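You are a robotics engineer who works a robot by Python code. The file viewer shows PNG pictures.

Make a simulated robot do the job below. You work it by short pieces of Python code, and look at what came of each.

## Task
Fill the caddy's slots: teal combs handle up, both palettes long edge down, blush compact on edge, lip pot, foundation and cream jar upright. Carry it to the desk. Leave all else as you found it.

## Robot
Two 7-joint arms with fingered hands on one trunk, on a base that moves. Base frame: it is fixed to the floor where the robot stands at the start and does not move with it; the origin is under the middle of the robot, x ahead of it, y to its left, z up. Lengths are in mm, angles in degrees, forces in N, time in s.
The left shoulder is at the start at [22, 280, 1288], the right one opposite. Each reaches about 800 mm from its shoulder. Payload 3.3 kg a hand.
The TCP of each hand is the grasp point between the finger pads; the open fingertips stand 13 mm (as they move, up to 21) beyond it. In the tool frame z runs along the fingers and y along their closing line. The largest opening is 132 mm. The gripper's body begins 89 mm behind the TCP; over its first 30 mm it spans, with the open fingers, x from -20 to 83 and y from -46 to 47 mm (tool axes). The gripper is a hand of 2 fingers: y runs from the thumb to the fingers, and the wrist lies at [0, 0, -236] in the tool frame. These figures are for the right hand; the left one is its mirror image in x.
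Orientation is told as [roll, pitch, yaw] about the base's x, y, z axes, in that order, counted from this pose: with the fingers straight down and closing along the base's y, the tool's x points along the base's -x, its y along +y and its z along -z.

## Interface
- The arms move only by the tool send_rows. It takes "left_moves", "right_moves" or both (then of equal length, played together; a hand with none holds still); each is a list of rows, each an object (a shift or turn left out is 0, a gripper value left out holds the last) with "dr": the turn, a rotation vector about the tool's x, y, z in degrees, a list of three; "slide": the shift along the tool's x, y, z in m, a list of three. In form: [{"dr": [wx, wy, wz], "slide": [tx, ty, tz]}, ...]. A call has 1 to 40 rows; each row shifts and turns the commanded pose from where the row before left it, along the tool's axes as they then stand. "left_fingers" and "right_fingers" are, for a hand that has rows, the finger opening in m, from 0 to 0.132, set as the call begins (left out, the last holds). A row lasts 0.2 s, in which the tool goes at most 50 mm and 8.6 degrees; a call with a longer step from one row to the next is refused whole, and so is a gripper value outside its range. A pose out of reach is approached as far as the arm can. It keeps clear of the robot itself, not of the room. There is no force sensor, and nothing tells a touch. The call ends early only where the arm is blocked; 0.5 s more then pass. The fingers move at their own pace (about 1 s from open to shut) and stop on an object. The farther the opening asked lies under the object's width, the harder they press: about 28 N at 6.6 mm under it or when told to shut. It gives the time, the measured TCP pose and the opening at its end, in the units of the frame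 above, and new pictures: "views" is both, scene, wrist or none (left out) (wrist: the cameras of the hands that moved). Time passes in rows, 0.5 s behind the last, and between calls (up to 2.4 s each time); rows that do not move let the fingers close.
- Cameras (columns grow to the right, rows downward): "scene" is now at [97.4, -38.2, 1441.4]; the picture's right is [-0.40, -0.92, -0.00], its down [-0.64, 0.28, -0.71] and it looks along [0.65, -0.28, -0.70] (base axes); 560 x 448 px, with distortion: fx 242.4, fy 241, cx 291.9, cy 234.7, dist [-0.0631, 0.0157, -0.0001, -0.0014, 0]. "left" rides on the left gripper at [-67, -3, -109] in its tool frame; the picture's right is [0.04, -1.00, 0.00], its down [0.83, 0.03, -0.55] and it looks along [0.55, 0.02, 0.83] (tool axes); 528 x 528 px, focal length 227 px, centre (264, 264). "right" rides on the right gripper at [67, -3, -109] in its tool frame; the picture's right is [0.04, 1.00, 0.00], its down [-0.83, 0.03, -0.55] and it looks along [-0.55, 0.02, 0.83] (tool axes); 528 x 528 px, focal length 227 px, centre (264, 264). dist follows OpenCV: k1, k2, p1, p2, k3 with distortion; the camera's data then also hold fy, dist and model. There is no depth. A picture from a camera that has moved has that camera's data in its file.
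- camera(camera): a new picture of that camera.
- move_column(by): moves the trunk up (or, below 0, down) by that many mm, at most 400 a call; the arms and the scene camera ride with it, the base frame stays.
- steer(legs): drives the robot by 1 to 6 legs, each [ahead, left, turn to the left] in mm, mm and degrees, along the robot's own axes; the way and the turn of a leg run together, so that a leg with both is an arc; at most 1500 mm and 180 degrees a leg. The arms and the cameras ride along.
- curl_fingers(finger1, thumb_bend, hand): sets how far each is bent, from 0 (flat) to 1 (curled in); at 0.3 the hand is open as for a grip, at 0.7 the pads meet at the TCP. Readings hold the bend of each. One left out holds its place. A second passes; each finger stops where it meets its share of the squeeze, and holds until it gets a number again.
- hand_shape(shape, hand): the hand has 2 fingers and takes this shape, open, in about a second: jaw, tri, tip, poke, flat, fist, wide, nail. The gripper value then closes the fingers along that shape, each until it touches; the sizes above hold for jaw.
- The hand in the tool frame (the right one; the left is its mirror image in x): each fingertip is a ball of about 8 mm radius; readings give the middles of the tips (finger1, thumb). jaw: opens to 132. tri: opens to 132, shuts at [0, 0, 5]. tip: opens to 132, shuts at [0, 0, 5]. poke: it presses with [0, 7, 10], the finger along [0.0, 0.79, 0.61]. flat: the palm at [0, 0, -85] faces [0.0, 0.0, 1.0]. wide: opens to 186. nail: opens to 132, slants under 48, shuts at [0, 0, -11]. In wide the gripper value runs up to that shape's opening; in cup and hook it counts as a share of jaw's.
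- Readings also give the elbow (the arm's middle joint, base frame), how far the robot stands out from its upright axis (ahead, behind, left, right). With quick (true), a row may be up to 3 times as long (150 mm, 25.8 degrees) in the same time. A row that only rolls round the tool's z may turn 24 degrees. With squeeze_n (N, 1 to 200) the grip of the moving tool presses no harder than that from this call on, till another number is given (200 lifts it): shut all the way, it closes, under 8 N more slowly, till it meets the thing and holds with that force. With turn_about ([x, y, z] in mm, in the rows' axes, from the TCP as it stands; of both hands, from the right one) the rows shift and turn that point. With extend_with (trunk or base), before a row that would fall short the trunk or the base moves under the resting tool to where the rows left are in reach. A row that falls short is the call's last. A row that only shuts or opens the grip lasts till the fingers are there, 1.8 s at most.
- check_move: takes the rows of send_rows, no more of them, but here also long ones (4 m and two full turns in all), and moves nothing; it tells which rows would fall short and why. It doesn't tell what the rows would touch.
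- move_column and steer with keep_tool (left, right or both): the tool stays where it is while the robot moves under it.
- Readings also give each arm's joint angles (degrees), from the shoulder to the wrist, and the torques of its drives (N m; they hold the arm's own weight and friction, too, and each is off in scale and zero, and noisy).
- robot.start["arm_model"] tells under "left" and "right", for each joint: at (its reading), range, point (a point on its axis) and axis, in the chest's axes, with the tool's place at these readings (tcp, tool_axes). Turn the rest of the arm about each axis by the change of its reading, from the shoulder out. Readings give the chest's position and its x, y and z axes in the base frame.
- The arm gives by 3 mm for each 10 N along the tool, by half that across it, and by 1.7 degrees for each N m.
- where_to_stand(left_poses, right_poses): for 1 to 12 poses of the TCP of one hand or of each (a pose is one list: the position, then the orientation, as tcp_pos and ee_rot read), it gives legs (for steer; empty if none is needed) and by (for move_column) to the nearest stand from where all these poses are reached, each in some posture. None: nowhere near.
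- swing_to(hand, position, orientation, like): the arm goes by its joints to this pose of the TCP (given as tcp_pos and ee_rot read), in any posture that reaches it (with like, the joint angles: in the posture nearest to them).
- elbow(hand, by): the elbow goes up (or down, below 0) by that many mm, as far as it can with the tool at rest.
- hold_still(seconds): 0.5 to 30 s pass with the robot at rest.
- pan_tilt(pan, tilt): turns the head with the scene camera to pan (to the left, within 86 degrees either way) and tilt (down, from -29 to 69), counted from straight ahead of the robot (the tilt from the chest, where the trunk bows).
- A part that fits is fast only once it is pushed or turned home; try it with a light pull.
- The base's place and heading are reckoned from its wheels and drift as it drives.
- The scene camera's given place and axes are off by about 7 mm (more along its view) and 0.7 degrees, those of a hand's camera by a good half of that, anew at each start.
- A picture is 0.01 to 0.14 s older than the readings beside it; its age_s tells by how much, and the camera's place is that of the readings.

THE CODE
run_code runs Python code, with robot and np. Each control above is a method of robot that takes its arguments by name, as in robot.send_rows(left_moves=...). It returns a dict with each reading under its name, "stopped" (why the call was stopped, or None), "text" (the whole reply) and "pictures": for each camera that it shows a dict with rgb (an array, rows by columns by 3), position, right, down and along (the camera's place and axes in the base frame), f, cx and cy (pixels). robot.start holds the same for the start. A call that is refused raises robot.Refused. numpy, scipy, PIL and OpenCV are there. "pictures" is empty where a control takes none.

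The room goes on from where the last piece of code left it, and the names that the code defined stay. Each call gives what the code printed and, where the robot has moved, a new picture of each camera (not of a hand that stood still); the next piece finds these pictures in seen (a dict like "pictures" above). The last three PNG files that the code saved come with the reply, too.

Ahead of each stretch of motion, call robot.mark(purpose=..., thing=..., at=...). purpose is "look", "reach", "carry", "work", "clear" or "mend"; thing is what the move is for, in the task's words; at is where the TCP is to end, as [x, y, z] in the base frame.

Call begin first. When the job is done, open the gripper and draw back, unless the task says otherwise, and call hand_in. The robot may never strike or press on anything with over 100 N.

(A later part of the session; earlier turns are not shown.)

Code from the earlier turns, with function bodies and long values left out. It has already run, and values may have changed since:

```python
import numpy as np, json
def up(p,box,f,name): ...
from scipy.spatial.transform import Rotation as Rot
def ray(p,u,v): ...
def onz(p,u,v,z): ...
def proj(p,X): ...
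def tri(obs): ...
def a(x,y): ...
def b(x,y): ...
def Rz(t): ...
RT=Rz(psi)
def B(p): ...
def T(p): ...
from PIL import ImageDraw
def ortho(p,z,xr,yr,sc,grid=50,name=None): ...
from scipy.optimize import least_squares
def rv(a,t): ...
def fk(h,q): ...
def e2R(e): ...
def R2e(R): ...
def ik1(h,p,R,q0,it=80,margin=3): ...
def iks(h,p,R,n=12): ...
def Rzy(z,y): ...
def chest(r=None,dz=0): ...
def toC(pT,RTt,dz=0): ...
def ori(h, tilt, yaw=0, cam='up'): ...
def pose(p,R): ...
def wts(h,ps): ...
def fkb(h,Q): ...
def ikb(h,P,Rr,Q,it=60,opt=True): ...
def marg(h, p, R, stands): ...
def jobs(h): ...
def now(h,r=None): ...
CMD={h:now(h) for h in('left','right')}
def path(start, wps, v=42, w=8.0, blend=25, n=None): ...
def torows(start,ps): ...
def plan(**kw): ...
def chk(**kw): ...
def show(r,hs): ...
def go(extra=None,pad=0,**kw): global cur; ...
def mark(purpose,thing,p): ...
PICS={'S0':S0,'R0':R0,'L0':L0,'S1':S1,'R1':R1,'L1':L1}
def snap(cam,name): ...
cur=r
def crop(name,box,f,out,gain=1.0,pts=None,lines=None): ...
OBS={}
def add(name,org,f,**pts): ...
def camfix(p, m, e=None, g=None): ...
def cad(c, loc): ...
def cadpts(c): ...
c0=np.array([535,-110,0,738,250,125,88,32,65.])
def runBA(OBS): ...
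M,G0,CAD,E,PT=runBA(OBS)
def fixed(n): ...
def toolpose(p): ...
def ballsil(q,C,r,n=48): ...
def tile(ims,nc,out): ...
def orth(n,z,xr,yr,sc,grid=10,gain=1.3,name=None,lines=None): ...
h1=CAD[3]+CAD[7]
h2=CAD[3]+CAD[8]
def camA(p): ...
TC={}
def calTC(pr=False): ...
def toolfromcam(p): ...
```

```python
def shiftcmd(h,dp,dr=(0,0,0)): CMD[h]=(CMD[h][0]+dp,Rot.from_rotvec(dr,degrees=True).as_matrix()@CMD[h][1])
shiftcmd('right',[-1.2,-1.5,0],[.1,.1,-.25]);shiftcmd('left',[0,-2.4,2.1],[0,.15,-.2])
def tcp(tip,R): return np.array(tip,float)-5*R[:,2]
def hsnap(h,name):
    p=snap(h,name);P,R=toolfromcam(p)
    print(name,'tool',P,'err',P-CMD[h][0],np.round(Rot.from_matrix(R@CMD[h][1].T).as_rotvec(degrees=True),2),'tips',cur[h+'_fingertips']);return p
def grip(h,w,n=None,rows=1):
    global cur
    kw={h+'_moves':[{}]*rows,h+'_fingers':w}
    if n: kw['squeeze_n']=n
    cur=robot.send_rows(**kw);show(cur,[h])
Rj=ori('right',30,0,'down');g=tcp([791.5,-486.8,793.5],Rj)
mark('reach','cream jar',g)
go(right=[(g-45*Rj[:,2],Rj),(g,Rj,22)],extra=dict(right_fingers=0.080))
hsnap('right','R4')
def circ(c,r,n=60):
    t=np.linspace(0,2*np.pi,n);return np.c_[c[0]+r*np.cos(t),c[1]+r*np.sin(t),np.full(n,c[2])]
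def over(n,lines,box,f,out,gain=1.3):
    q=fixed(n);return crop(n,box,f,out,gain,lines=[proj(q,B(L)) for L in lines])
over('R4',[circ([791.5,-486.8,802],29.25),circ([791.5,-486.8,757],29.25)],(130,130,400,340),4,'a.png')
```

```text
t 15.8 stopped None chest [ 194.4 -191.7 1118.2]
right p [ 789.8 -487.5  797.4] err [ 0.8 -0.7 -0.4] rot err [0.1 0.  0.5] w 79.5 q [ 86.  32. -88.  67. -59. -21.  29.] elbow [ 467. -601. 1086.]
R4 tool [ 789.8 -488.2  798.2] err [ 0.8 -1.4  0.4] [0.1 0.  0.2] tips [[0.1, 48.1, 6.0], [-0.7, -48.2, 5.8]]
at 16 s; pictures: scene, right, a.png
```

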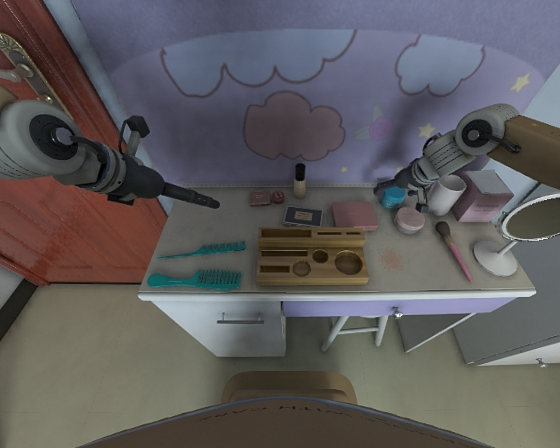

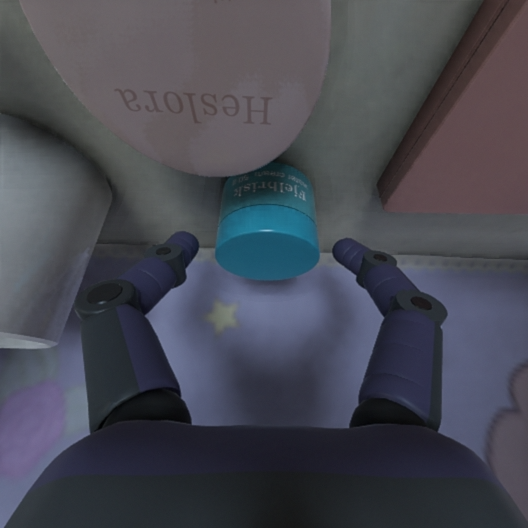

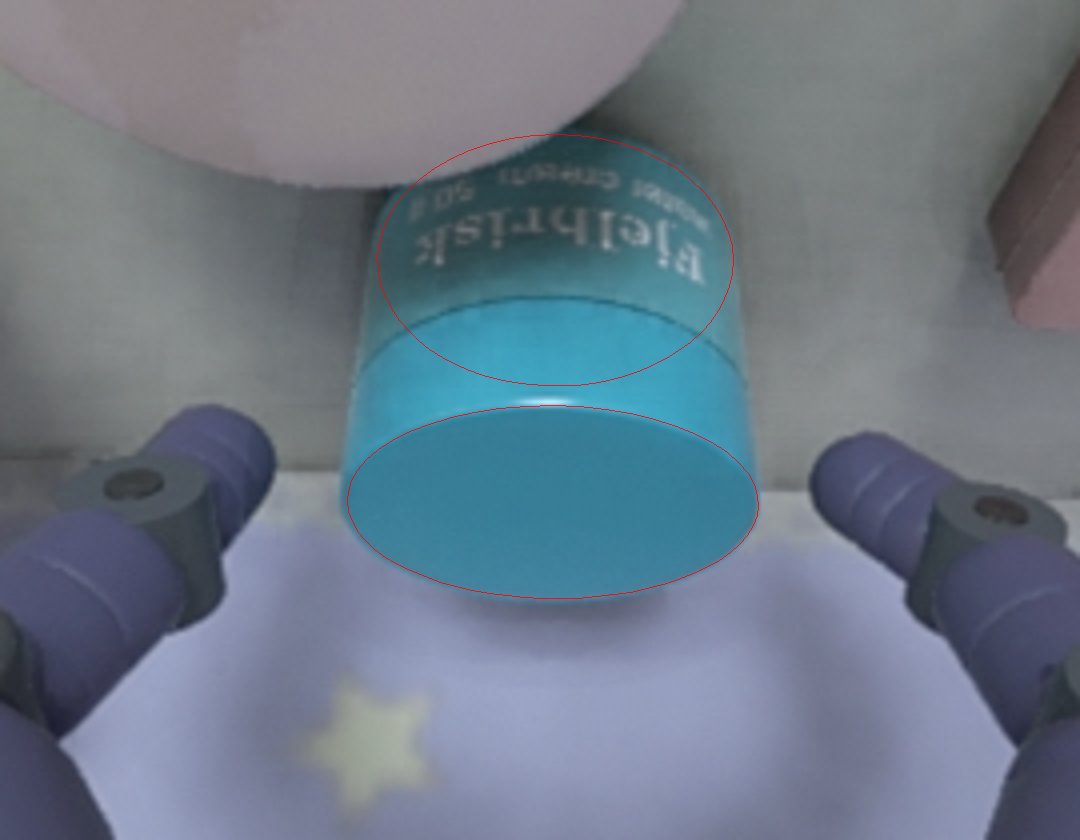

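```python
grip('right',0.0,n=16)
hsnap('right','R5')
HOLE=dict(jar=[568.5,-324.8],lip=[554,-218.8],found=[585.5,-262.7])
pj=tcp(HOLE['jar']+[793.5+35],Rj)
mark('carry','cream jar',pj-[0,0,27])
go(right=[(g+[-5,0,78],Rj,30),(pj+[8,-6,43],Rj),(pj,Rj,20)])
hsnap('right','R6');snap('scene','S6')
def inhand(n0,n1,L):
    P0,R0_=toolfromcam(PICS[n0]);P1,R1_=toolfromcam(PICS[n1]);return (np.array(L)-P0)@R0_@R1_.T+P1
Lj=[circ([791.5,-487.5,802],29.25),circ([791.5,-487.5,757],29.25)]
tile([over('R5',Lj,(180,110,360,300),4,'a.png'),over('R6',[inhand('R5','R6',L) for L in Lj]+[circ(HOLE['jar']+[h1],30.5)],(180,110,360,300),4,'a.png')],2,'a.png')
print(inhand('R5','R6',[[791.5,-487.5,757]]))
```

```text
t 17.3 stopped None chest [ 194.6 -191.7 1118.1]
right p [ 789.9 -487.8  797.3] err [ 0.9 -1.  -0.5] rot err [ 0.1 -0.1  0.2] w 56.0 q [ 86.  32. -88.  68. -59. -21.  29.] elbow [ 468. -601. 1085.]
R5 tool [ 789.9 -488.6  798.1] err [ 0.9 -1.8  0.2] [ 0.1 -0.1  0.2] tips [[-0.1, 35.9, 5.4], [-0.3, -36.8, 4.7]]
t 21.1 stopped None chest [ 193.1 -190.1 1118.7]
right p [ 565.7 -326.1  832.9] err [-0.3 -1.3  0.1] rot err [ 0.  -0.1  0.3] w 55.3 q [ 116.    4. -119.  129.  -71.  -24.  122.] elbow [ 482. -472. 1220.]
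R6 tool [ 565.4 -325.2  832.9] err [-0.6 -0.4  0. ] [0.  0.  0.2] tips [[-0.3, 35.3, 4.9], [-0.3, -36.8, 4.7]]
[[ 566.9 -324.2  791.8]]
at 21 s; pictures: scene, right, a.png
```

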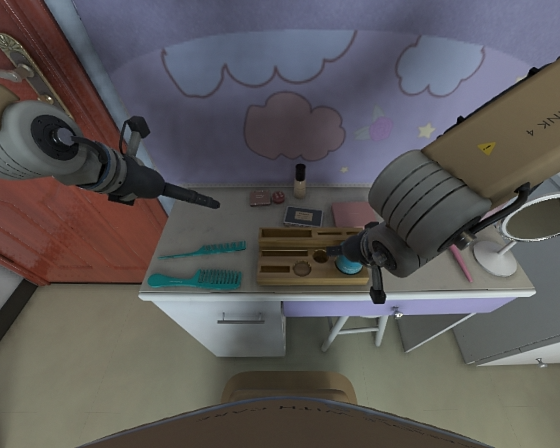

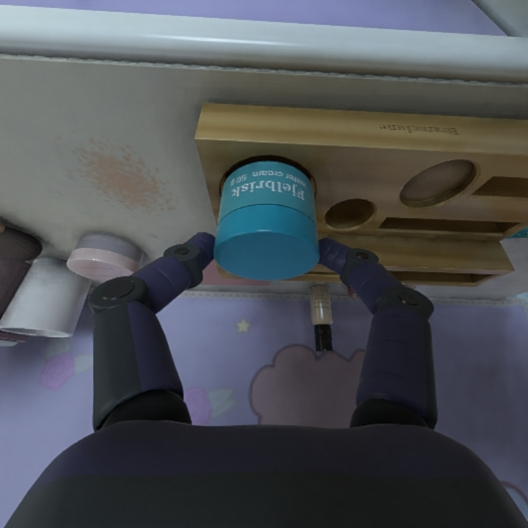

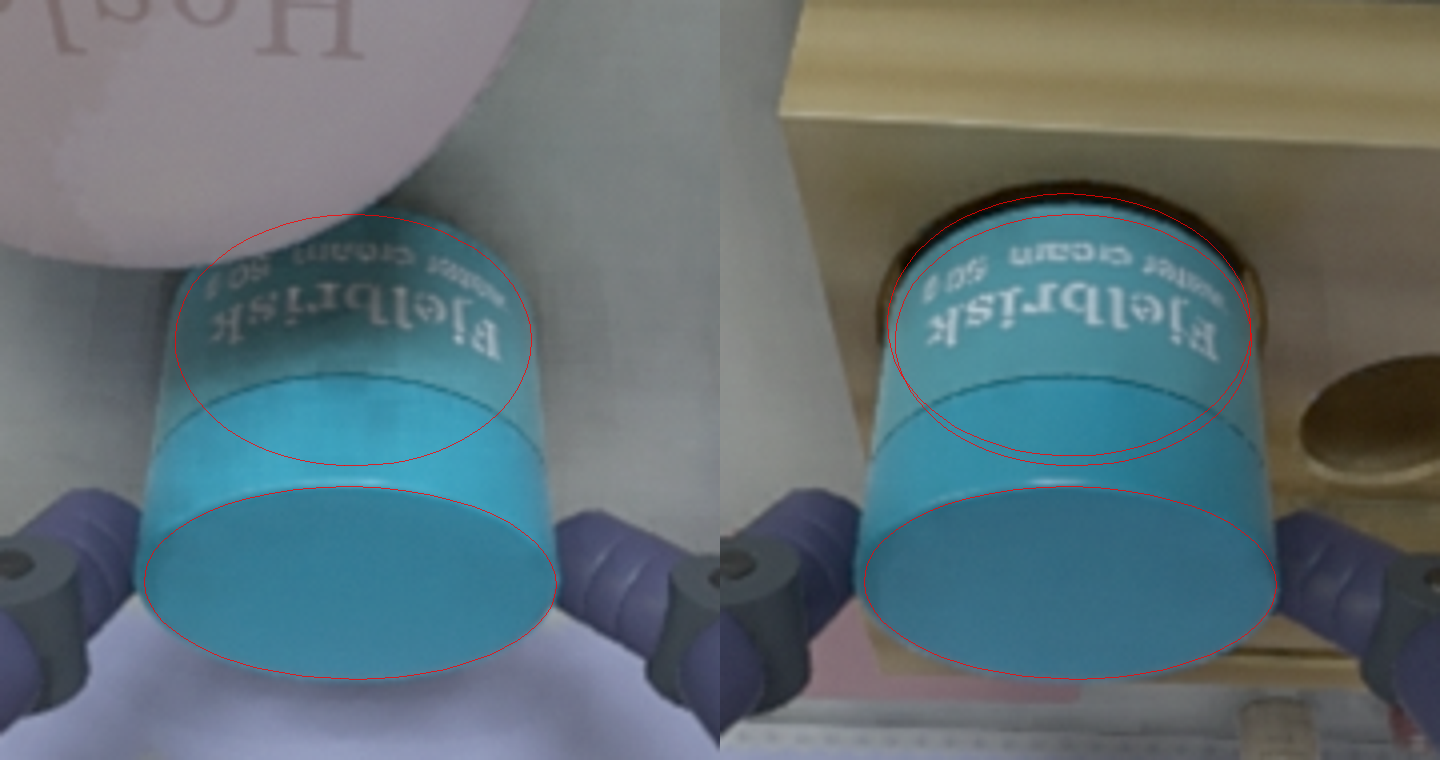

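```python
SL=dict(navy=(593,-180.2,14,104.5,0),blush=(552.5,-160,15,62,0),pink=(630,-184.5,21,114,1),wide=(630.2,-284.2,6.5,53.5,1),tail=(630.2,-339.5,6.5,30,1))
HD=dict(jar=61,lip=39,found=34.5)
CAD0=CAD.copy()
def tolocal(P): return ((np.atleast_2d(P)-[CAD0[0],CAD0[1],CAD0[3]])@Rz(np.radians(CAD0[2])))*[1,-1,1]
def cmap(P,c=None):
    return cad(CAD if c is None else c,tolocal(P))
def rect(x,y,w,l,z): return np.array([[x-w/2,y+l/2,z],[x+w/2,y+l/2,z],[x+w/2,y-l/2,z],[x-w/2,y-l/2,z],[x-w/2,y+l/2,z]])
def cadlines(c=None):
    c=CAD if c is None else c;P=cadpts(c)
    L=[[P[k] for k in ks.split()] for ks in('bFL bFR bBR bBL bFL','cFL cFR cMR cML cFL','uFL uFR uBR uBL uFL','bFL cFL','bFR cFR','cML uFL','cMR uFR','bBL uBL','bBR uBR')]
    for k,(x,y,w,l,u) in SL.items(): L.append(cmap(rect(x,y,w,l,CAD0[3]+c[8 if u else 7]),c))
    for k,(x,y) in HOLE.items(): L.append(cmap(circ([x,y,CAD0[3]+c[7]],HD[k]/2),c))
    return [np.array(l) for l in L]
over('R6',cadlines(),(180,80,528,370),4,'a.png'); crop('R6',(180,80,528,370),4,'b.png',1.3)
```

```text
at 21 s; pictures: a.png, b.png
```

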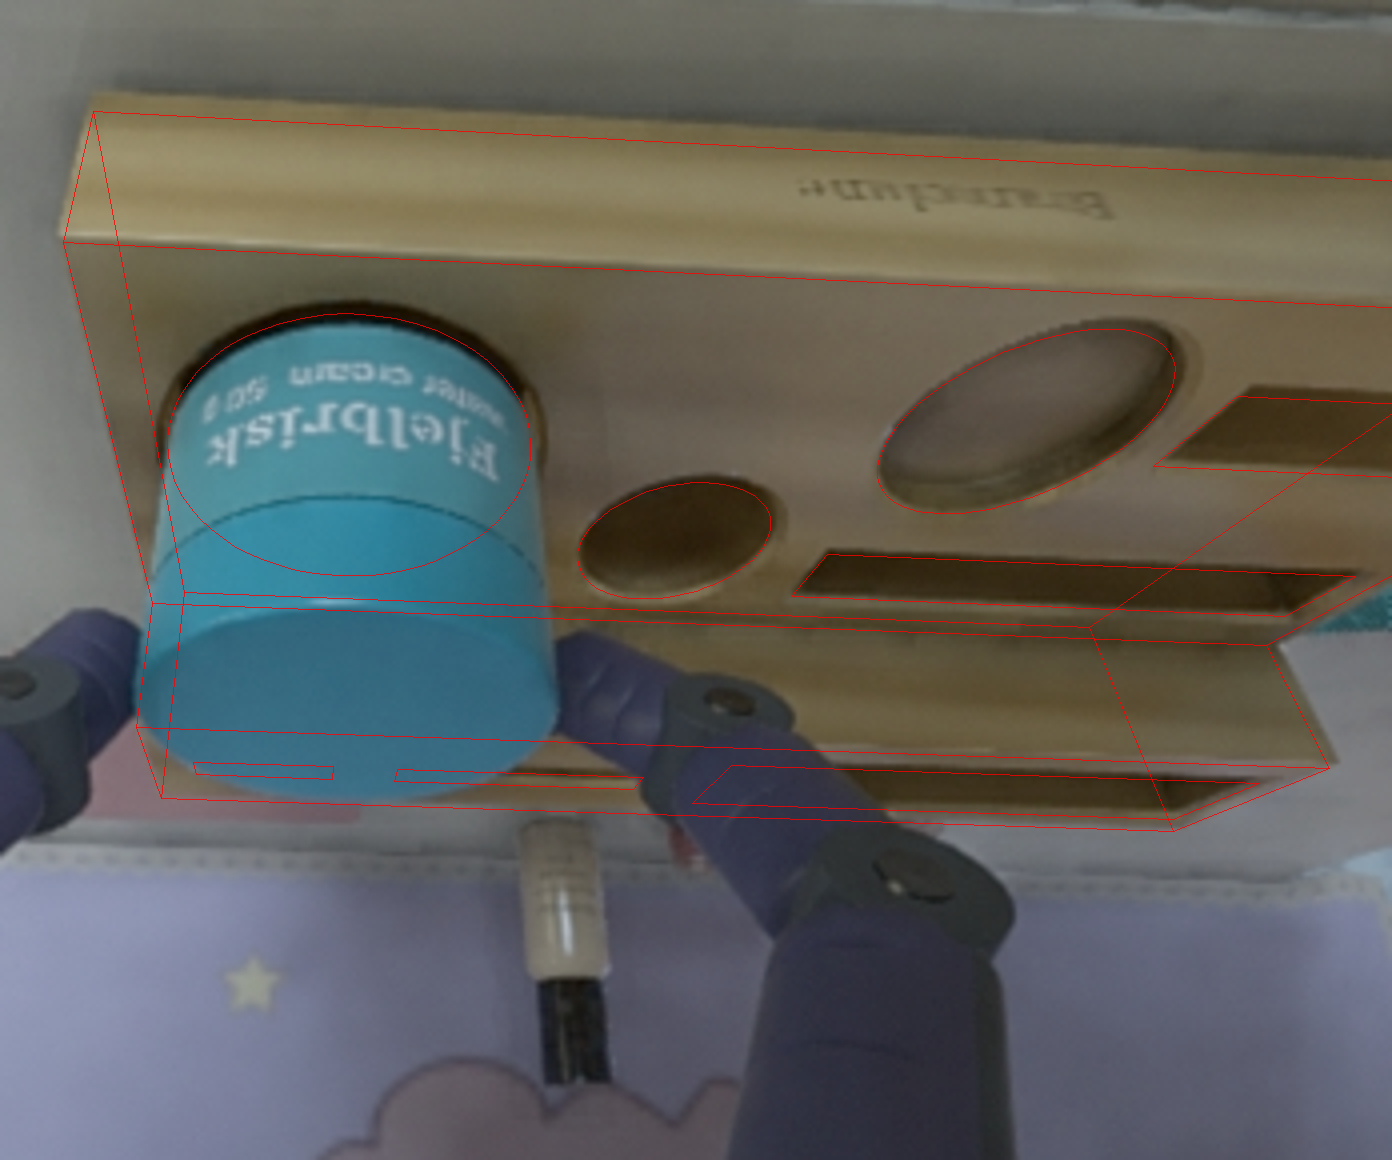

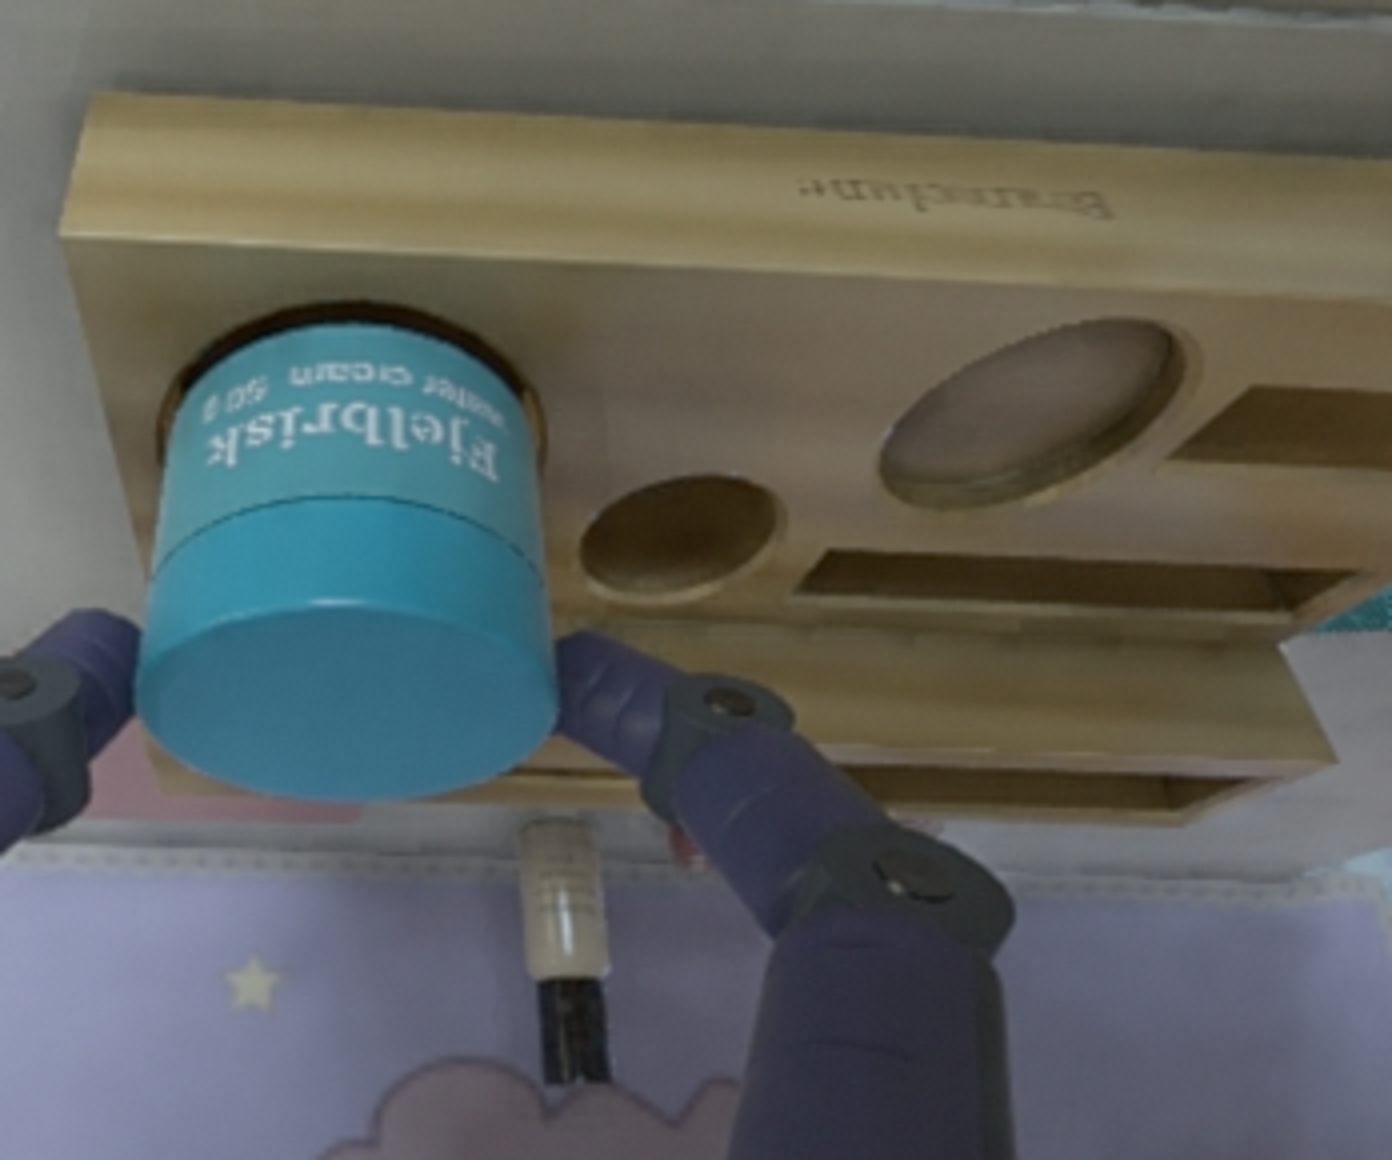

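```python
add('R6',(180,80),4,bFR=(93,92),cFR=(60,236),cML=(1281,646),uFL=(1338,763),uBL=(1185,825),uBR=(158,791),st1=(251,987))
add('R4',(130,130),4,st2=(370,745),jar=(552,492))
for n in('S1','S2','S3'):
    for k in('bFL','bFR'): OBS[n].pop(k,None)
# jar centre: take the projected centre of the well fitting circle
OBS['R4']['jar']=tuple(proj(fixed('R4'),B([791.5,-487.1,802]))[0])
M,G0,CAD,E,PT=runBA(OBS)
```

```text
{'left': array([-1.66, -0.5 ,  2.02,  0.21,  0.21,  0.06, -0.01]), 'right': array([-1.74,  1.19, -6.36, -0.04,  0.14, -0.02,  0.64]), 'scene': array([ 0.14,  4.9 ,  1.45, -0.37,  0.53, -0.23,  0.01])} 
g [-2.4   0.64 -0.07] 
c [ 527.32 -121.63    0.12  756.67  243.41  118.78   82.08   30.86   58.83] 
sd [1.64 2.16 0.14 1.85 0.72 0.46 0.41 0.48 0.42]
L1 [-0.01 -0.1  -0.09 -0.08 -0.   -0.02] rms 0.45
L2 [ 0.01 -0.29  0.06 -0.03  0.01  0.04] rms 0.35
L3 [ 0.03  0.66 -0.06  0.05 -0.02  0.01] rms 0.21
S2 [ 0.02  0.04  0.01 -0.01 -0.01  0.05] rms 0.34
S3 [-0.12  0.05 -0.02  0.01  0.04 -0.02] rms 0.36
S1 [ 0.08 -0.09 -0.03 -0.02 -0.02 -0.03] rms 0.5
R1 [-0.03  0.   -0.07 -0.01  0.03 -0.01] rms 0.39
R2 [-0.39  0.7   0.09  0.04  0.1   0.02] rms 0.26
R3 [-0.05 -0.97  0.06 -0.02 -0.11 -0.  ] rms 0.22
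R0 [-0.02  0.01  0.24  0.02 -0.01 -0.  ] rms 0.36
R6 [ 1.42 -0.26  0.02 -0.02 -0.03 -0.01] rms 0.42
R4 [-0.09  0.21 -0.21  0.    0.01  0.03] rms 0.11
{'cap': array([ 819.2, -221.4,  861.3]), 'jar': array([ 789.8, -487.9,  801.4]), 'lBL': array([ 716.5, -205.3,  766.5]), 'lBR': array([ 708.8, -250.5,  766.7]), 'lTL': array([ 744.7, -209.4,  767.2]), 'lTR': array([ 736.7, -255.4,  767. ]), 'lip': array([ 802.9, -160.2,  770.5]), 'nBL': array([ 706.7, -178.9,  766. ]), 'nBR': array([ 690.8, -271.1,  766.5]), 'nTL': array([ 762.4, -189.2,  765.9]), 'nTR': array([ 746.6, -281.6,  766.8]), 'ptx': array([ 729.9, -368. ,  773.4]), 'st1': array([ 867.1, -352.8,  815.6]), 'st2': array([ 868.9, -521.9,  815.9]), 'tail': array([598. , 130.2, 754.9])}
at 21 s; pictures: none, as the robot has not moved
```

```python
from scipy.ndimage import map_coordinates
calTC()
for h,sg in(('left',-1),('right',1)): TC[h]=(np.clip(TC[h][0],np.array([67*sg,-3,-109])-.4,np.array([67*sg,-3,-109])+.4),TC[h][1])
print(TC)
def toolcam(h,m=None,f=226.6):
    t,A=TC[h];p=dict(position=t,right=A[:,0],down=A[:,1],along=A[:,2],f=f,cx=264.,cy=264.)
    return camfix(p,M[h] if m is None else m)
def samp(im,uv): return np.stack([map_coordinates(im[...,c].astype(float),[uv[...,1],uv[...,0]],order=3,mode='nearest') for c in range(3)],-1)
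def tipfit(n,i,a0,a1):
    p=PICS[n];h=p['hand'];q=toolcam(h);C=np.array(p['cur'][h+'_fingertips'][i]);c=proj(q,C)[0]
    sil=ballsil(q,C,7.5,120);d=sil-c;ang=np.degrees(np.arctan2(-d[:,1],d[:,0]*np.sign(264-c[0])))
    sel=(ang>a0)&(ang<a1);d=d[sel];L=np.linalg.norm(d,axis=1);u=d/L[:,None]
    ts=np.arange(-3.5,3.51,.1);uv=sil[sel][:,None]+ts[None,:,None]*u[:,None]
    v=samp(p['rgb'],uv);g=np.linalg.norm(v[:,6:]-v[:,:-6],axis=2);k=g.argmax(1)+3
    pts=uv[np.arange(len(k)),k];dirs=np.array([ray(q,*x)[1] for x in pts])
    def f(x):
        dc=ray(q,x[0],x[1])[1];return (np.arccos(dirs@dc)-x[2]/226.6)*226.6
    o=least_squares(f,[c[0],c[1],12],loss='soft_l1',f_scale=.3)
    D=np.linalg.norm(C-q['position'])
    print(n,i,'pred',c,'fit',o.x[:2],'d',o.x[:2]-c,'r mm',round(np.sin(o.x[2]/226.6)*D,2),'rms',round(np.sqrt((o.fun**2).mean()),2))
    return C,o.x[:2],pts
ims=[];TIP={'left':[],'right':[]}
for n in('R0','R1','R2','R3','R4','L0','L1','L2','L3'):
    for i in(0,1):
        C,c,pts=tipfit(n,i,-30 if n in('R2','R3','R4') else -15,115);TIP[PICS[n]['hand']].append((C,c))
        if n in('R1','R2','R4','L1'):
            uv=c.round().astype(int);ims.append(crop(n,(uv[0]-25,uv[1]-25,uv[0]+25,uv[1]+25),7,'a.png',1.3,pts=np.r_[pts[::3],[c]]))
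tile(ims,4,'a.png')
```

```text
{'left': (array([ -66.6,   -3.3, -108.7]), array([[ 0. ,  0.8,  0.6],
       [-1. ,  0. ,  0. ],
       [-0. , -0.6,  0.8]])), 'right': (array([  66.6,   -3.1, -108.6]), array([[ 0. , -0.8, -0.6],
       [ 1. ,  0. ,  0. ],
       [-0. , -0.6,  0.8]]))}
R0 0 pred [388.6 255. ] fit [388.3 252.8] d [-0.4 -2.2] r mm 8.07 rms 0.09
R0 1 pred [142.9 245.3] fit [140.6 242.6] d [-2.3 -2.6] r mm 7.63 rms 0.78
R1 0 pred [388.6 255. ] fit [388.3 252.7] d [-0.4 -2.3] r mm 8.05 rms 0.07
R1 1 pred [142.9 245.3] fit [139.3 243.5] d [-3.5 -1.7] r mm 8.13 rms 0.14
R2 0 pred [356.2 253.2] fit [357.7 251.5] d [ 1.5 -1.7] r mm 8.07 rms 0.15
R2 1 pred [173.8 246.8] fit [171.5 244.8] d [-2.3 -2. ] r mm 8.01 rms 1.09
R3 0 pred [356.2 253.2] fit [357.6 251.5] d [ 1.5 -1.7] r mm 8.06 rms 0.15
R3 1 pred [173.8 246.8] fit [171.6 244.6] d [-2.2 -2.2] r mm 7.92 rms 0.76
R4 0 pred [345.2 251.7] fit [345.9 251. ] d [ 0.7 -0.7] r mm 8.25 rms 0.19
R4 1 pred [187.1 247.3] fit [184.9 245.2] d [-2.2 -2.1] r mm 7.97 rms 0.86
L0 0 pred [137.3 256.3] fit [135.6 258.6] d [-1.7  2.3] r mm 7.86 rms 0.17
L0 1 pred [396.4 249. ] fit [396.7 250.8] d [0.3 1.9] r mm 8.8 rms 0.19
L1 0 pred [137.3 256.3] fit [135.6 258.6] d [-1.7  2.4] r mm 7.87 rms 0.17
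L1 1 pred [396.4 249. ] fit [396.7 250.8] d [0.2 1.8] r mm 8.78 rms 0.19
L2 0 pred [137.3 256.3] fit [136.4 258.2] d [-0.9  1.9] r mm 7.41 rms 0.71
L2 1 pred [396.4 249. ] fit [395.9 248.9] d [-0.6 -0.1] r mm 8.41 rms 0.74
L3 0 pred [137.3 256.3] fit [136.6 257.8] d [-0.7  1.5] r mm 7.28 rms 0.81
L3 1 pred [396.4 249. ] fit [398.6 251. ] d [2.2 2.1] r mm 9.63 rms 0.56
at 21 s; pictures: a.png
```

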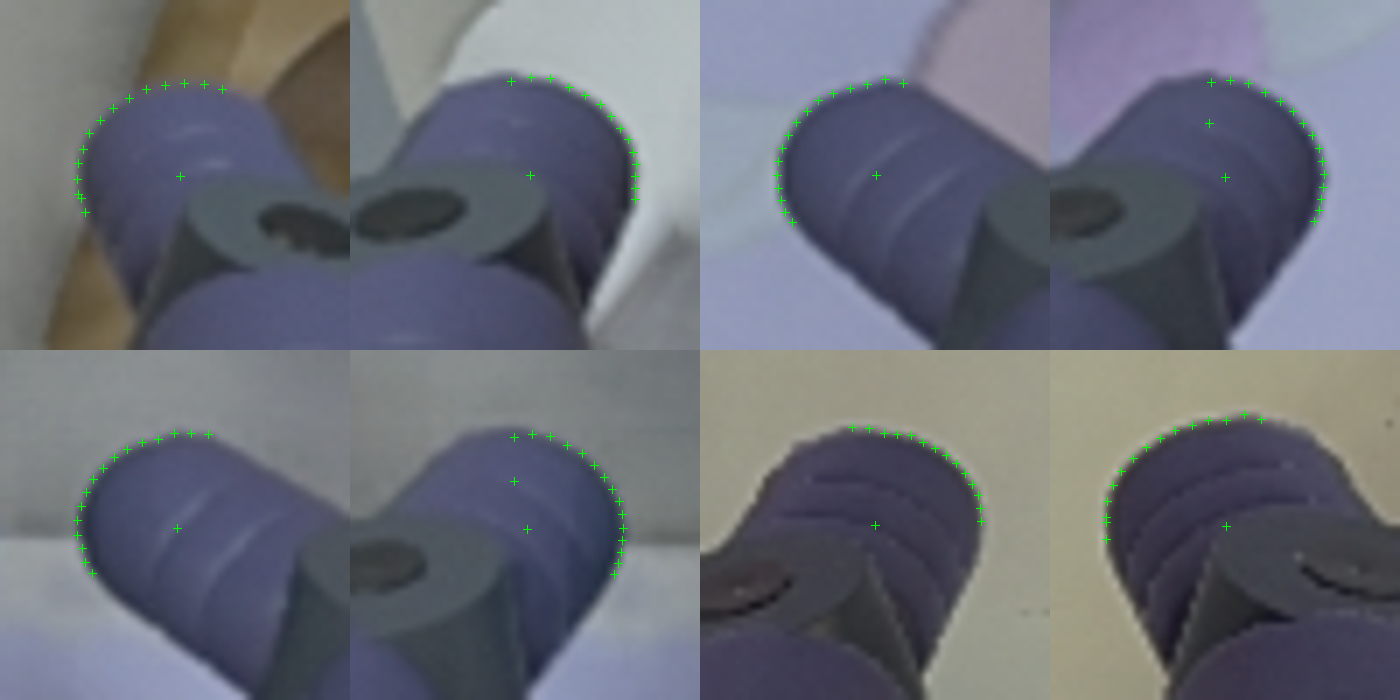

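```python
TIPS={'right':[TIP['right'][i] for i in(2,3,4,5,8,9)],'left':[(TIP['left'][0][0],np.array([135.5,258.7])),(TIP['left'][1][0],np.array([395.5,250.0]))]}
STAND={}   # picture name -> stand index for extra offsets
def runBA(OBS,pr=True):
    names=list(OBS);free=sorted({k for o in OBS.values() for k in o}-set(cadpts(c0)))
    X0=np.array([T(tri([(PICS[n],*OBS[n][k]) for n in names if k in OBS[n]])[0]) for k in free])
    def unpack(x):
        M={h:x[7*i:7*i+7] for i,h in enumerate(('left','right','scene'))};g=x[21:24];c=x[24:33]
        E=x[33:33+6*len(names)].reshape(-1,6);X=x[33+6*len(names):].reshape(-1,3);return M,g,c,E,X
    def res(x,det=False):
        M,g,c,E,X=unpack(x);P=cadpts(c);P.update(zip(free,X));out=[];dd={}
        for n,e in zip(names,E):
            q=camfix(PICS[n],M[PICS[n]['hand']],e,g if n[1:]=='0' else None)
            r_=proj(q,B([P[k] for k in OBS[n]]))-np.array(list(OBS[n].values()));out.append(r_.ravel()/0.35);dd[n]=r_
        for h in TIPS:
            r_=proj(toolcam(h,M[h]),[c_ for c_,u in TIPS[h]])-np.array([u for c_,u in TIPS[h]]);out.append(r_.ravel()/.7);dd[h]=r_
        if det: return dd
        for h,sg in(('left',2.5),('right',2.5),('scene',5)): out.append(M[h]/np.array([sg]*3+[sg/9]*3+[.1]))
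        out.append(g/[5,5,.6]);out.append((E/[.7,.7,.7,.12,.12,.12]).ravel())
        return np.concatenate(out)
    x0=np.r_[np.zeros(24),CAD,np.zeros(6*len(names)),X0.ravel()]
    o=least_squares(res,x0,loss='soft_l1',f_scale=2)
    M,g,c,E,X=unpack(o.x);sd=np.sqrt(np.diag(np.linalg.inv(o.jac.T@o.jac)));dd=res(o.x,True)
    with np.printoptions(precision=2):
        print(M,'\ng',g,'\nc',c,'\nsd',sd[24:33])
        for n,e in zip(names,E): print(n,e,'rms',np.sqrt((dd[n]**2).mean()).round(2))
        print('tips',dd['left'].ravel(),dd['right'].ravel())
    P=dict(zip(free,X));print(P)
    return M,g,c,dict(zip(names,E)),P
M,G0,CAD,E,PT=runBA(OBS)
# jar in the hand: fit axis position, radius, height to the rim points of R6
def edgefit(n,lines_fn,x0,q=None,rng_=2.5,it=3,sig=None,out=None,box=None,f=4):
    p=PICS[n];q=q or fixed(n);x=np.array(x0,float)
    for k in range(it):
        P=lines_fn(x);uv=[proj(q,B(L)) for L in P];U=np.concatenate(uv);tg=np.concatenate([np.gradient(u,axis=0) for u in uv])
        N=np.c_[-tg[:,1],tg[:,0]];N/=np.linalg.norm(N,axis=1)[:,None]
        ts=np.arange(-rng_-.3,rng_+.31,.1);S=U[:,None]+ts[None,:,None]*N[:,None]
        tu=np.c_[N[:,1],-N[:,0]][:,None]
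        v=sum(samp(p['rgb'],S+a_*tu) for a_ in(-1,0,1));g=np.linalg.norm(v[:,6:]-v[:,:-6],axis=2);kk=g.argmax(1);ok=(kk>0)&(kk<g.shape[1]-1)
        pts=S[np.arange(len(kk)),kk+3]
        def res(x_):
            r_=((np.concatenate([proj(q,B(L)) for L in lines_fn(x_)])-pts)*N).sum(1)[ok]/.4
            return r_ if sig is None else np.r_[r_,(x_-x0)/sig]
        o=least_squares(res,x,loss='cauchy',f_scale=1.);x=o.x;rng_=max(1.5,rng_*.7)
    if out: crop(n,box,f,out,1.3,lines=[proj(q,B(L)) for L in lines_fn(x)],pts=pts[ok][::2])
    with np.printoptions(precision=2): print('fit',x,'med',np.median(np.abs(o.fun))*.4,'ok',ok.mean().round(2))
    return x
def arc(c,r,a0,a1,n=25):
    t=np.radians(np.linspace(a0,a1,n));return np.c_[c[0]+r*np.cos(t),c[1]+r*np.sin(t),np.full(n,c[2])]
def seg(a_,b_,n=15,t0=.08,t1=.92): return np.array(a_)+np.linspace(t0,t1,n)[:,None]*(np.array(b_)-np.array(a_))
def jl(x): return [arc([x[0],x[1],x[2]],x[3],-70,70),arc([x[0]+x[6],x[1],x[2]-x[4]],x[3],120,240),arc([x[0]+x[6]*x[5]/x[4],x[1],x[2]-x[5]],x[3],120,240)]
xj=edgefit('R6',jl,[567,-324.5,836.5,29.5,46,16,0],sig=np.array([5,5,5,1,3,3,.5]),out='a.png',box=(190,130,340,300),f=5,rng_=3.5)
print('hole',cmap(HOLE['jar']+[CAD0[3]+CAD[7]]))
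```

```text
{'left': array([-0.89, -1.29,  2.45,  0.31,  0.19,  0.04, -0.  ]), 'right': array([-1.39,  1.89, -3.49, -0.14,  0.22, -0.01,  0.11]), 'scene': array([ 0.84,  3.89,  3.44, -0.34,  0.46, -0.31,  0.  ])} 
g [-1.5  -0.96  0.08] 
c [ 528.83 -122.06    0.22  757.12  242.88  118.54   81.94   30.64   58.62] 
sd [0.67 0.56 0.1  0.73 0.43 0.32 0.3  0.4  0.37]
L1 [ 0.14  0.01 -0.12 -0.08 -0.05  0.02] rms 0.42
L2 [ 0.07 -0.43 -0.05  0.03  0.02  0.08] rms 0.35
L3 [ 0.24  1.08 -0.04  0.03 -0.04  0.02] rms 0.22
S2 [ 0.03  0.07 -0.02 -0.01  0.    0.05] rms 0.33
S3 [-0.24  0.11  0.07  0.01  0.03 -0.02] rms 0.35
S1 [ 0.18 -0.19 -0.14 -0.02 -0.01 -0.02] rms 0.49
R1 [ 0.21 -0.09 -0.19 -0.02  0.04 -0.07] rms 0.39
R2 [-0.83  0.89  0.15  0.    0.11  0.01] rms 0.23
R3 [-0.55 -0.9   0.15  0.   -0.12 -0.  ] rms 0.25
R0 [-0.03 -0.01  0.42  0.04  0.    0.  ] rms 0.34
R6 [ 0.99 -0.75 -0.03 -0.05 -0.02 -0.01] rms 0.48
R4 [-0.18  0.33 -0.19 -0.01 -0.01  0.03] rms 0.12
tips [ 0.16 -0.75  0.15  0.76] [ 1.35  0.57  0.57 -0.11 -1.01 -0.06 -0.12  0.15 -0.35 -1.04  0.03  0.31]
{'cap': array([ 819.8, -221. ,  862.3]), 'jar': array([ 791.2, -487.2,  801.7]), 'lBL': array([ 717.6, -205.1,  767.3]), 'lBR': array([ 710. , -250.3,  767.5]), 'lTL': array([ 745.7, -209.2,  768.2]), 'lTR': array([ 737.8, -255.1,  767.9]), 'lip': array([ 803.8, -160.1,  771.3]), 'nBL': array([ 707.8, -178.7,  766.9]), 'nBR': array([ 692.1, -270.8,  767.3]), 'nTL': array([ 763.2, -188.9,  767. ]), 'nTR': array([ 747.6, -281.3,  767.6]), 'ptx': array([ 731.3, -367.6,  774. ]), 'st1': array([ 867.8, -352.1,  816.5]), 'st2': array([ 870.6, -521.1,  816.2]), 'tail': array([599.4, 129.9, 754.6])}
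fit [ 567.1  -325.5   837.43   29.78   44.85   15.53    0.07] med 0.09695024637286626 ok 1.0
hole [[ 568.8 -325.5  787.8]]
at 21 s; pictures: a.png
```

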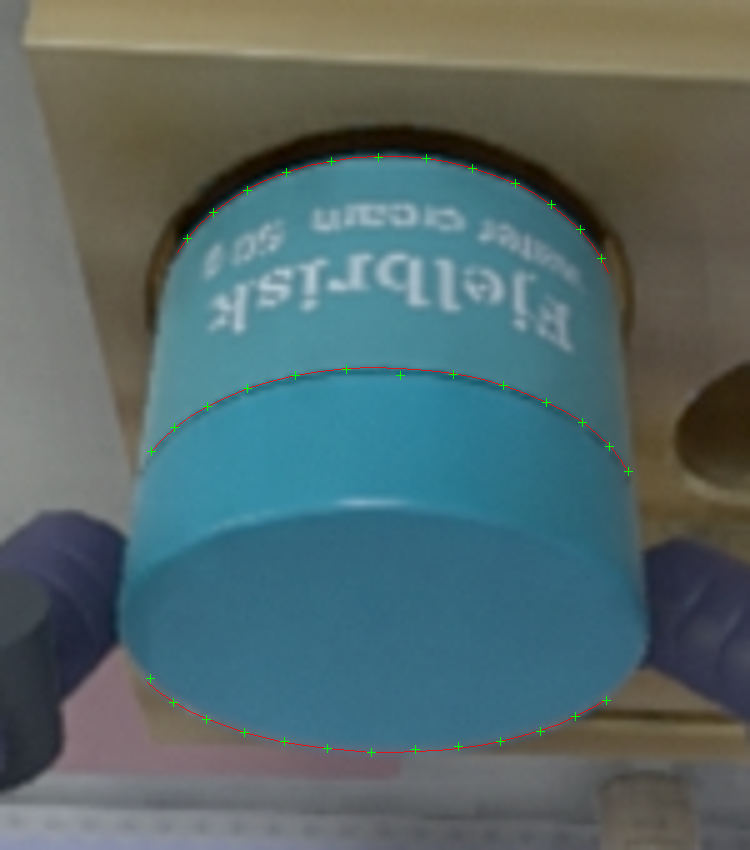

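```python
p0=CMD['right'][0]
mark('carry','cream jar',p0+[1.3,0,-22.5])
go(right=[(p0+[1.3,0,-2],Rj,4),(p0+[1.3,0,-22.5],Rj,7)])
hsnap('right','R7')
over('R7',cadlines(),(150,80,528,370),3,'a.png')
xj=edgefit('R7',lambda x:jl(x)[::2],[568.5,-325.5,815,29.78,44.85,15.53,0],sig=np.array([5,5,5,.1,.1,.1,1]),out='b.png',box=(190,130,340,300),f=4,rng_=3)
```

```text
t 22.4 stopped None chest [ 193.9 -188.7 1118.4]
right p [ 566.9 -325.5  811.2] err [-0.4 -0.7  0.9] rot err [ 0.  -0.1  0.3] w 55.3 q [ 113.    3. -122.  127.  -69.  -28.  121.] elbow [ 485. -465. 1198.]
R7 tool [ 567.  -324.   810.8] err [-0.3  0.8  0.4] [ 0.1 -0.1  0.3] tips [[-0.3, 35.3, 4.9], [-0.3, -36.8, 4.7]]
fit [ 567.26 -323.94  815.9    29.78   44.85   15.54   -0.25] med 0.14613831964443805 ok 0.98
at 22 s; pictures: scene, right, a.png, b.png
```

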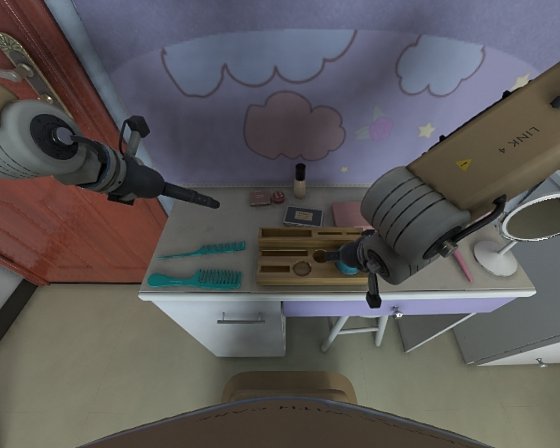

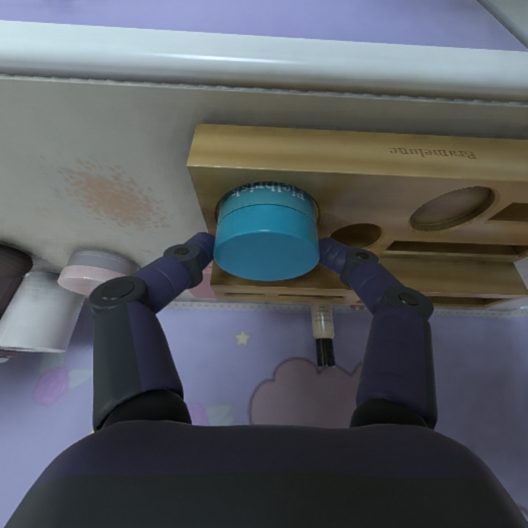

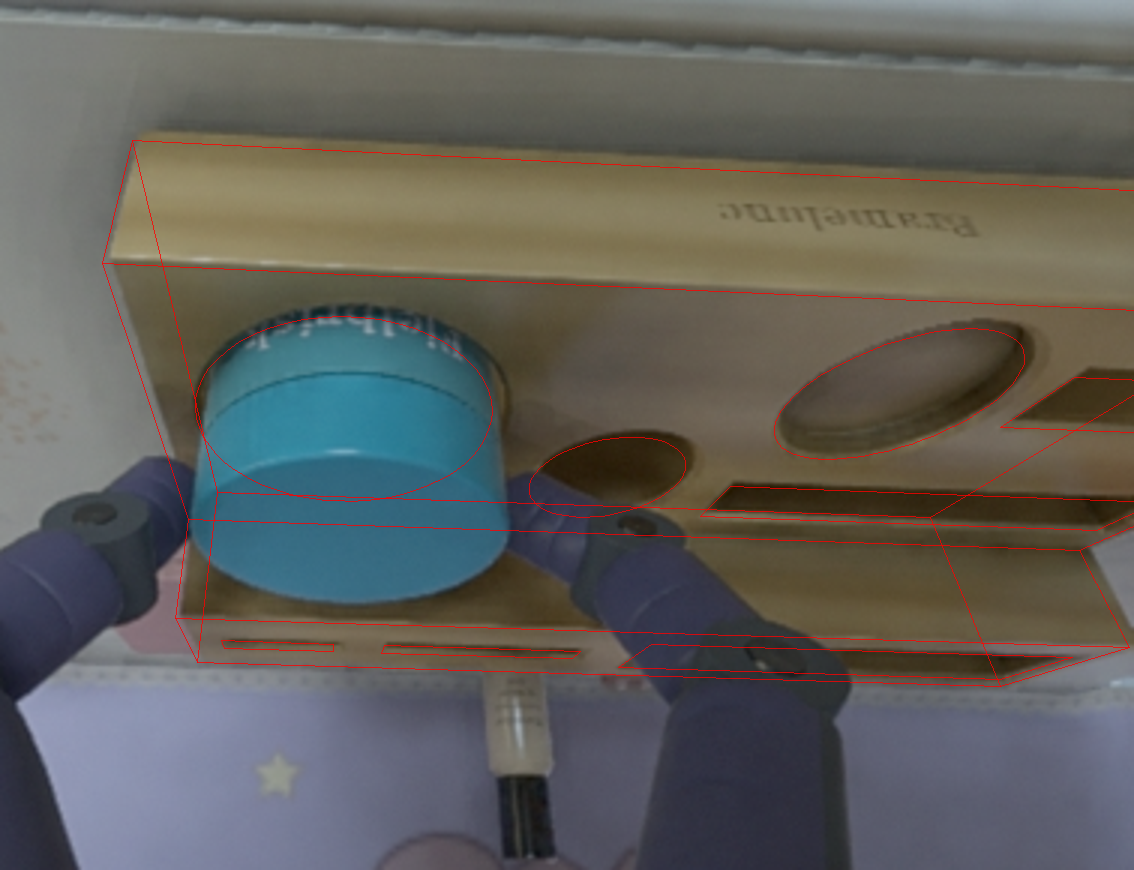

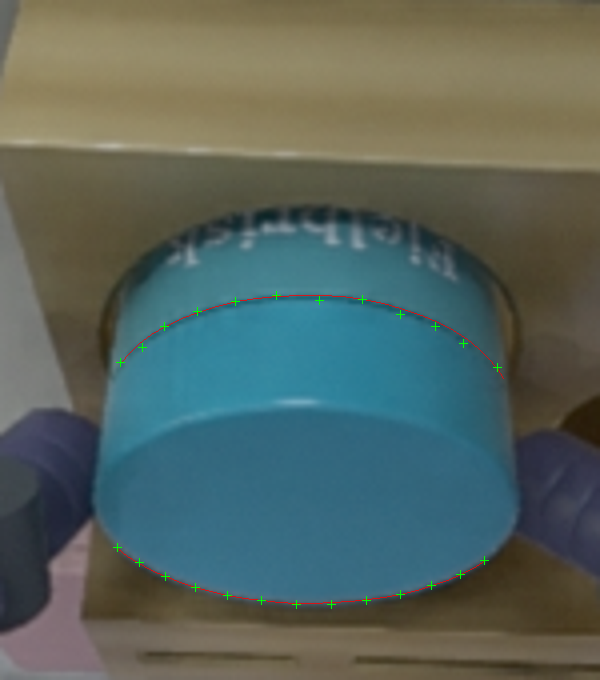

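```python
def roll(R,a): return R@Rz(np.radians(a))
ZT=756.5
Rn=ori('right',32,-9.7,'up'); cn=np.array([727.7,-229.9,ZT+8]); dn=Rz(np.radians(-9.7))@[1,0,0]
gn=tcp(cn-14*dn,Rn); pre=gn-45*Rn[:,2]+[0,0,25]
p0=CMD['right'][0]
wps=[(p0+[-8,0,45],Rj,25),([600,-290,915],roll(ori('right',31,0,'down'),-80)),(pre,Rn)]
chk(right=wps+[(gn,Rn)])
mark('clear','cream jar',p0+[-8,0,45])
grip('right',0.080,rows=2)
mark('reach','navy palette',gn)
go(right=[wps[0]])
go(right=wps[1:],extra=dict(right_fingers=0.116))
hsnap('right','R8');snap('scene','S8')
def box(c,yaw,w,l,z0,z1):
    G=Rz(np.radians(yaw));t=rect(0,0,w,l,z1)@G.T+[c[0],c[1],0];b_=rect(0,0,w,l,z0)@G.T+[c[0],c[1],0]
    return [t,b_]+[np.array([t[i],b_[i]]) for i in range(4)]
over('R8',box(cn,-9.7,61,100,ZT,767.3)+cadlines(),(60,40,480,400),3,'a.png')
```

```text
every row is in reach
right fingertips at the last pose, as now bent (base frame): [[563.0, -503.0, 765.0], [600.0, -442.0, 765.0]]
t 23.8 stopped None chest [ 193.8 -188.6 1118.4]
right p [ 567.  -325.8  811. ] err [-0.3 -1.   0.7] rot err [ 0.1 -0.1  0.3] w 78.7 q [ 113.    3. -122.  127.  -69.  -28.  121.] elbow [ 487. -466. 1203.]
t 24.9 stopped None chest [ 193.7 -188.6 1118.4]
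right p [ 559.8 -325.4  855.4] err [ 0.5 -0.6  0.1] rot err [ 0.1 -0.1  0.3] w 78.7 q [ 120.    5. -116.  132.  -71.  -20.  124.] elbow [ 477. -474. 1240.]
t 30.0 stopped None chest [ 193.8 -188.8 1115.7]
right p [ 687.1 -222.6  833.8] err [-0.7  0.4  1.9] rot err [-0.2 -0.1  0.1] w 115.7 q [ 110.  -16. -120.   76.  -66.   -8.  -78.] elbow [ 475. -372. 1184.]
R8 tool [ 687.5 -222.4  832.2] err [-0.3  0.7  0.3] [ 0.  -0.1  0. ] tips [[-0.2, 65.7, 5.7], [0.5, -65.3, 4.5]]
at 30 s; pictures: scene, right, a.png
```

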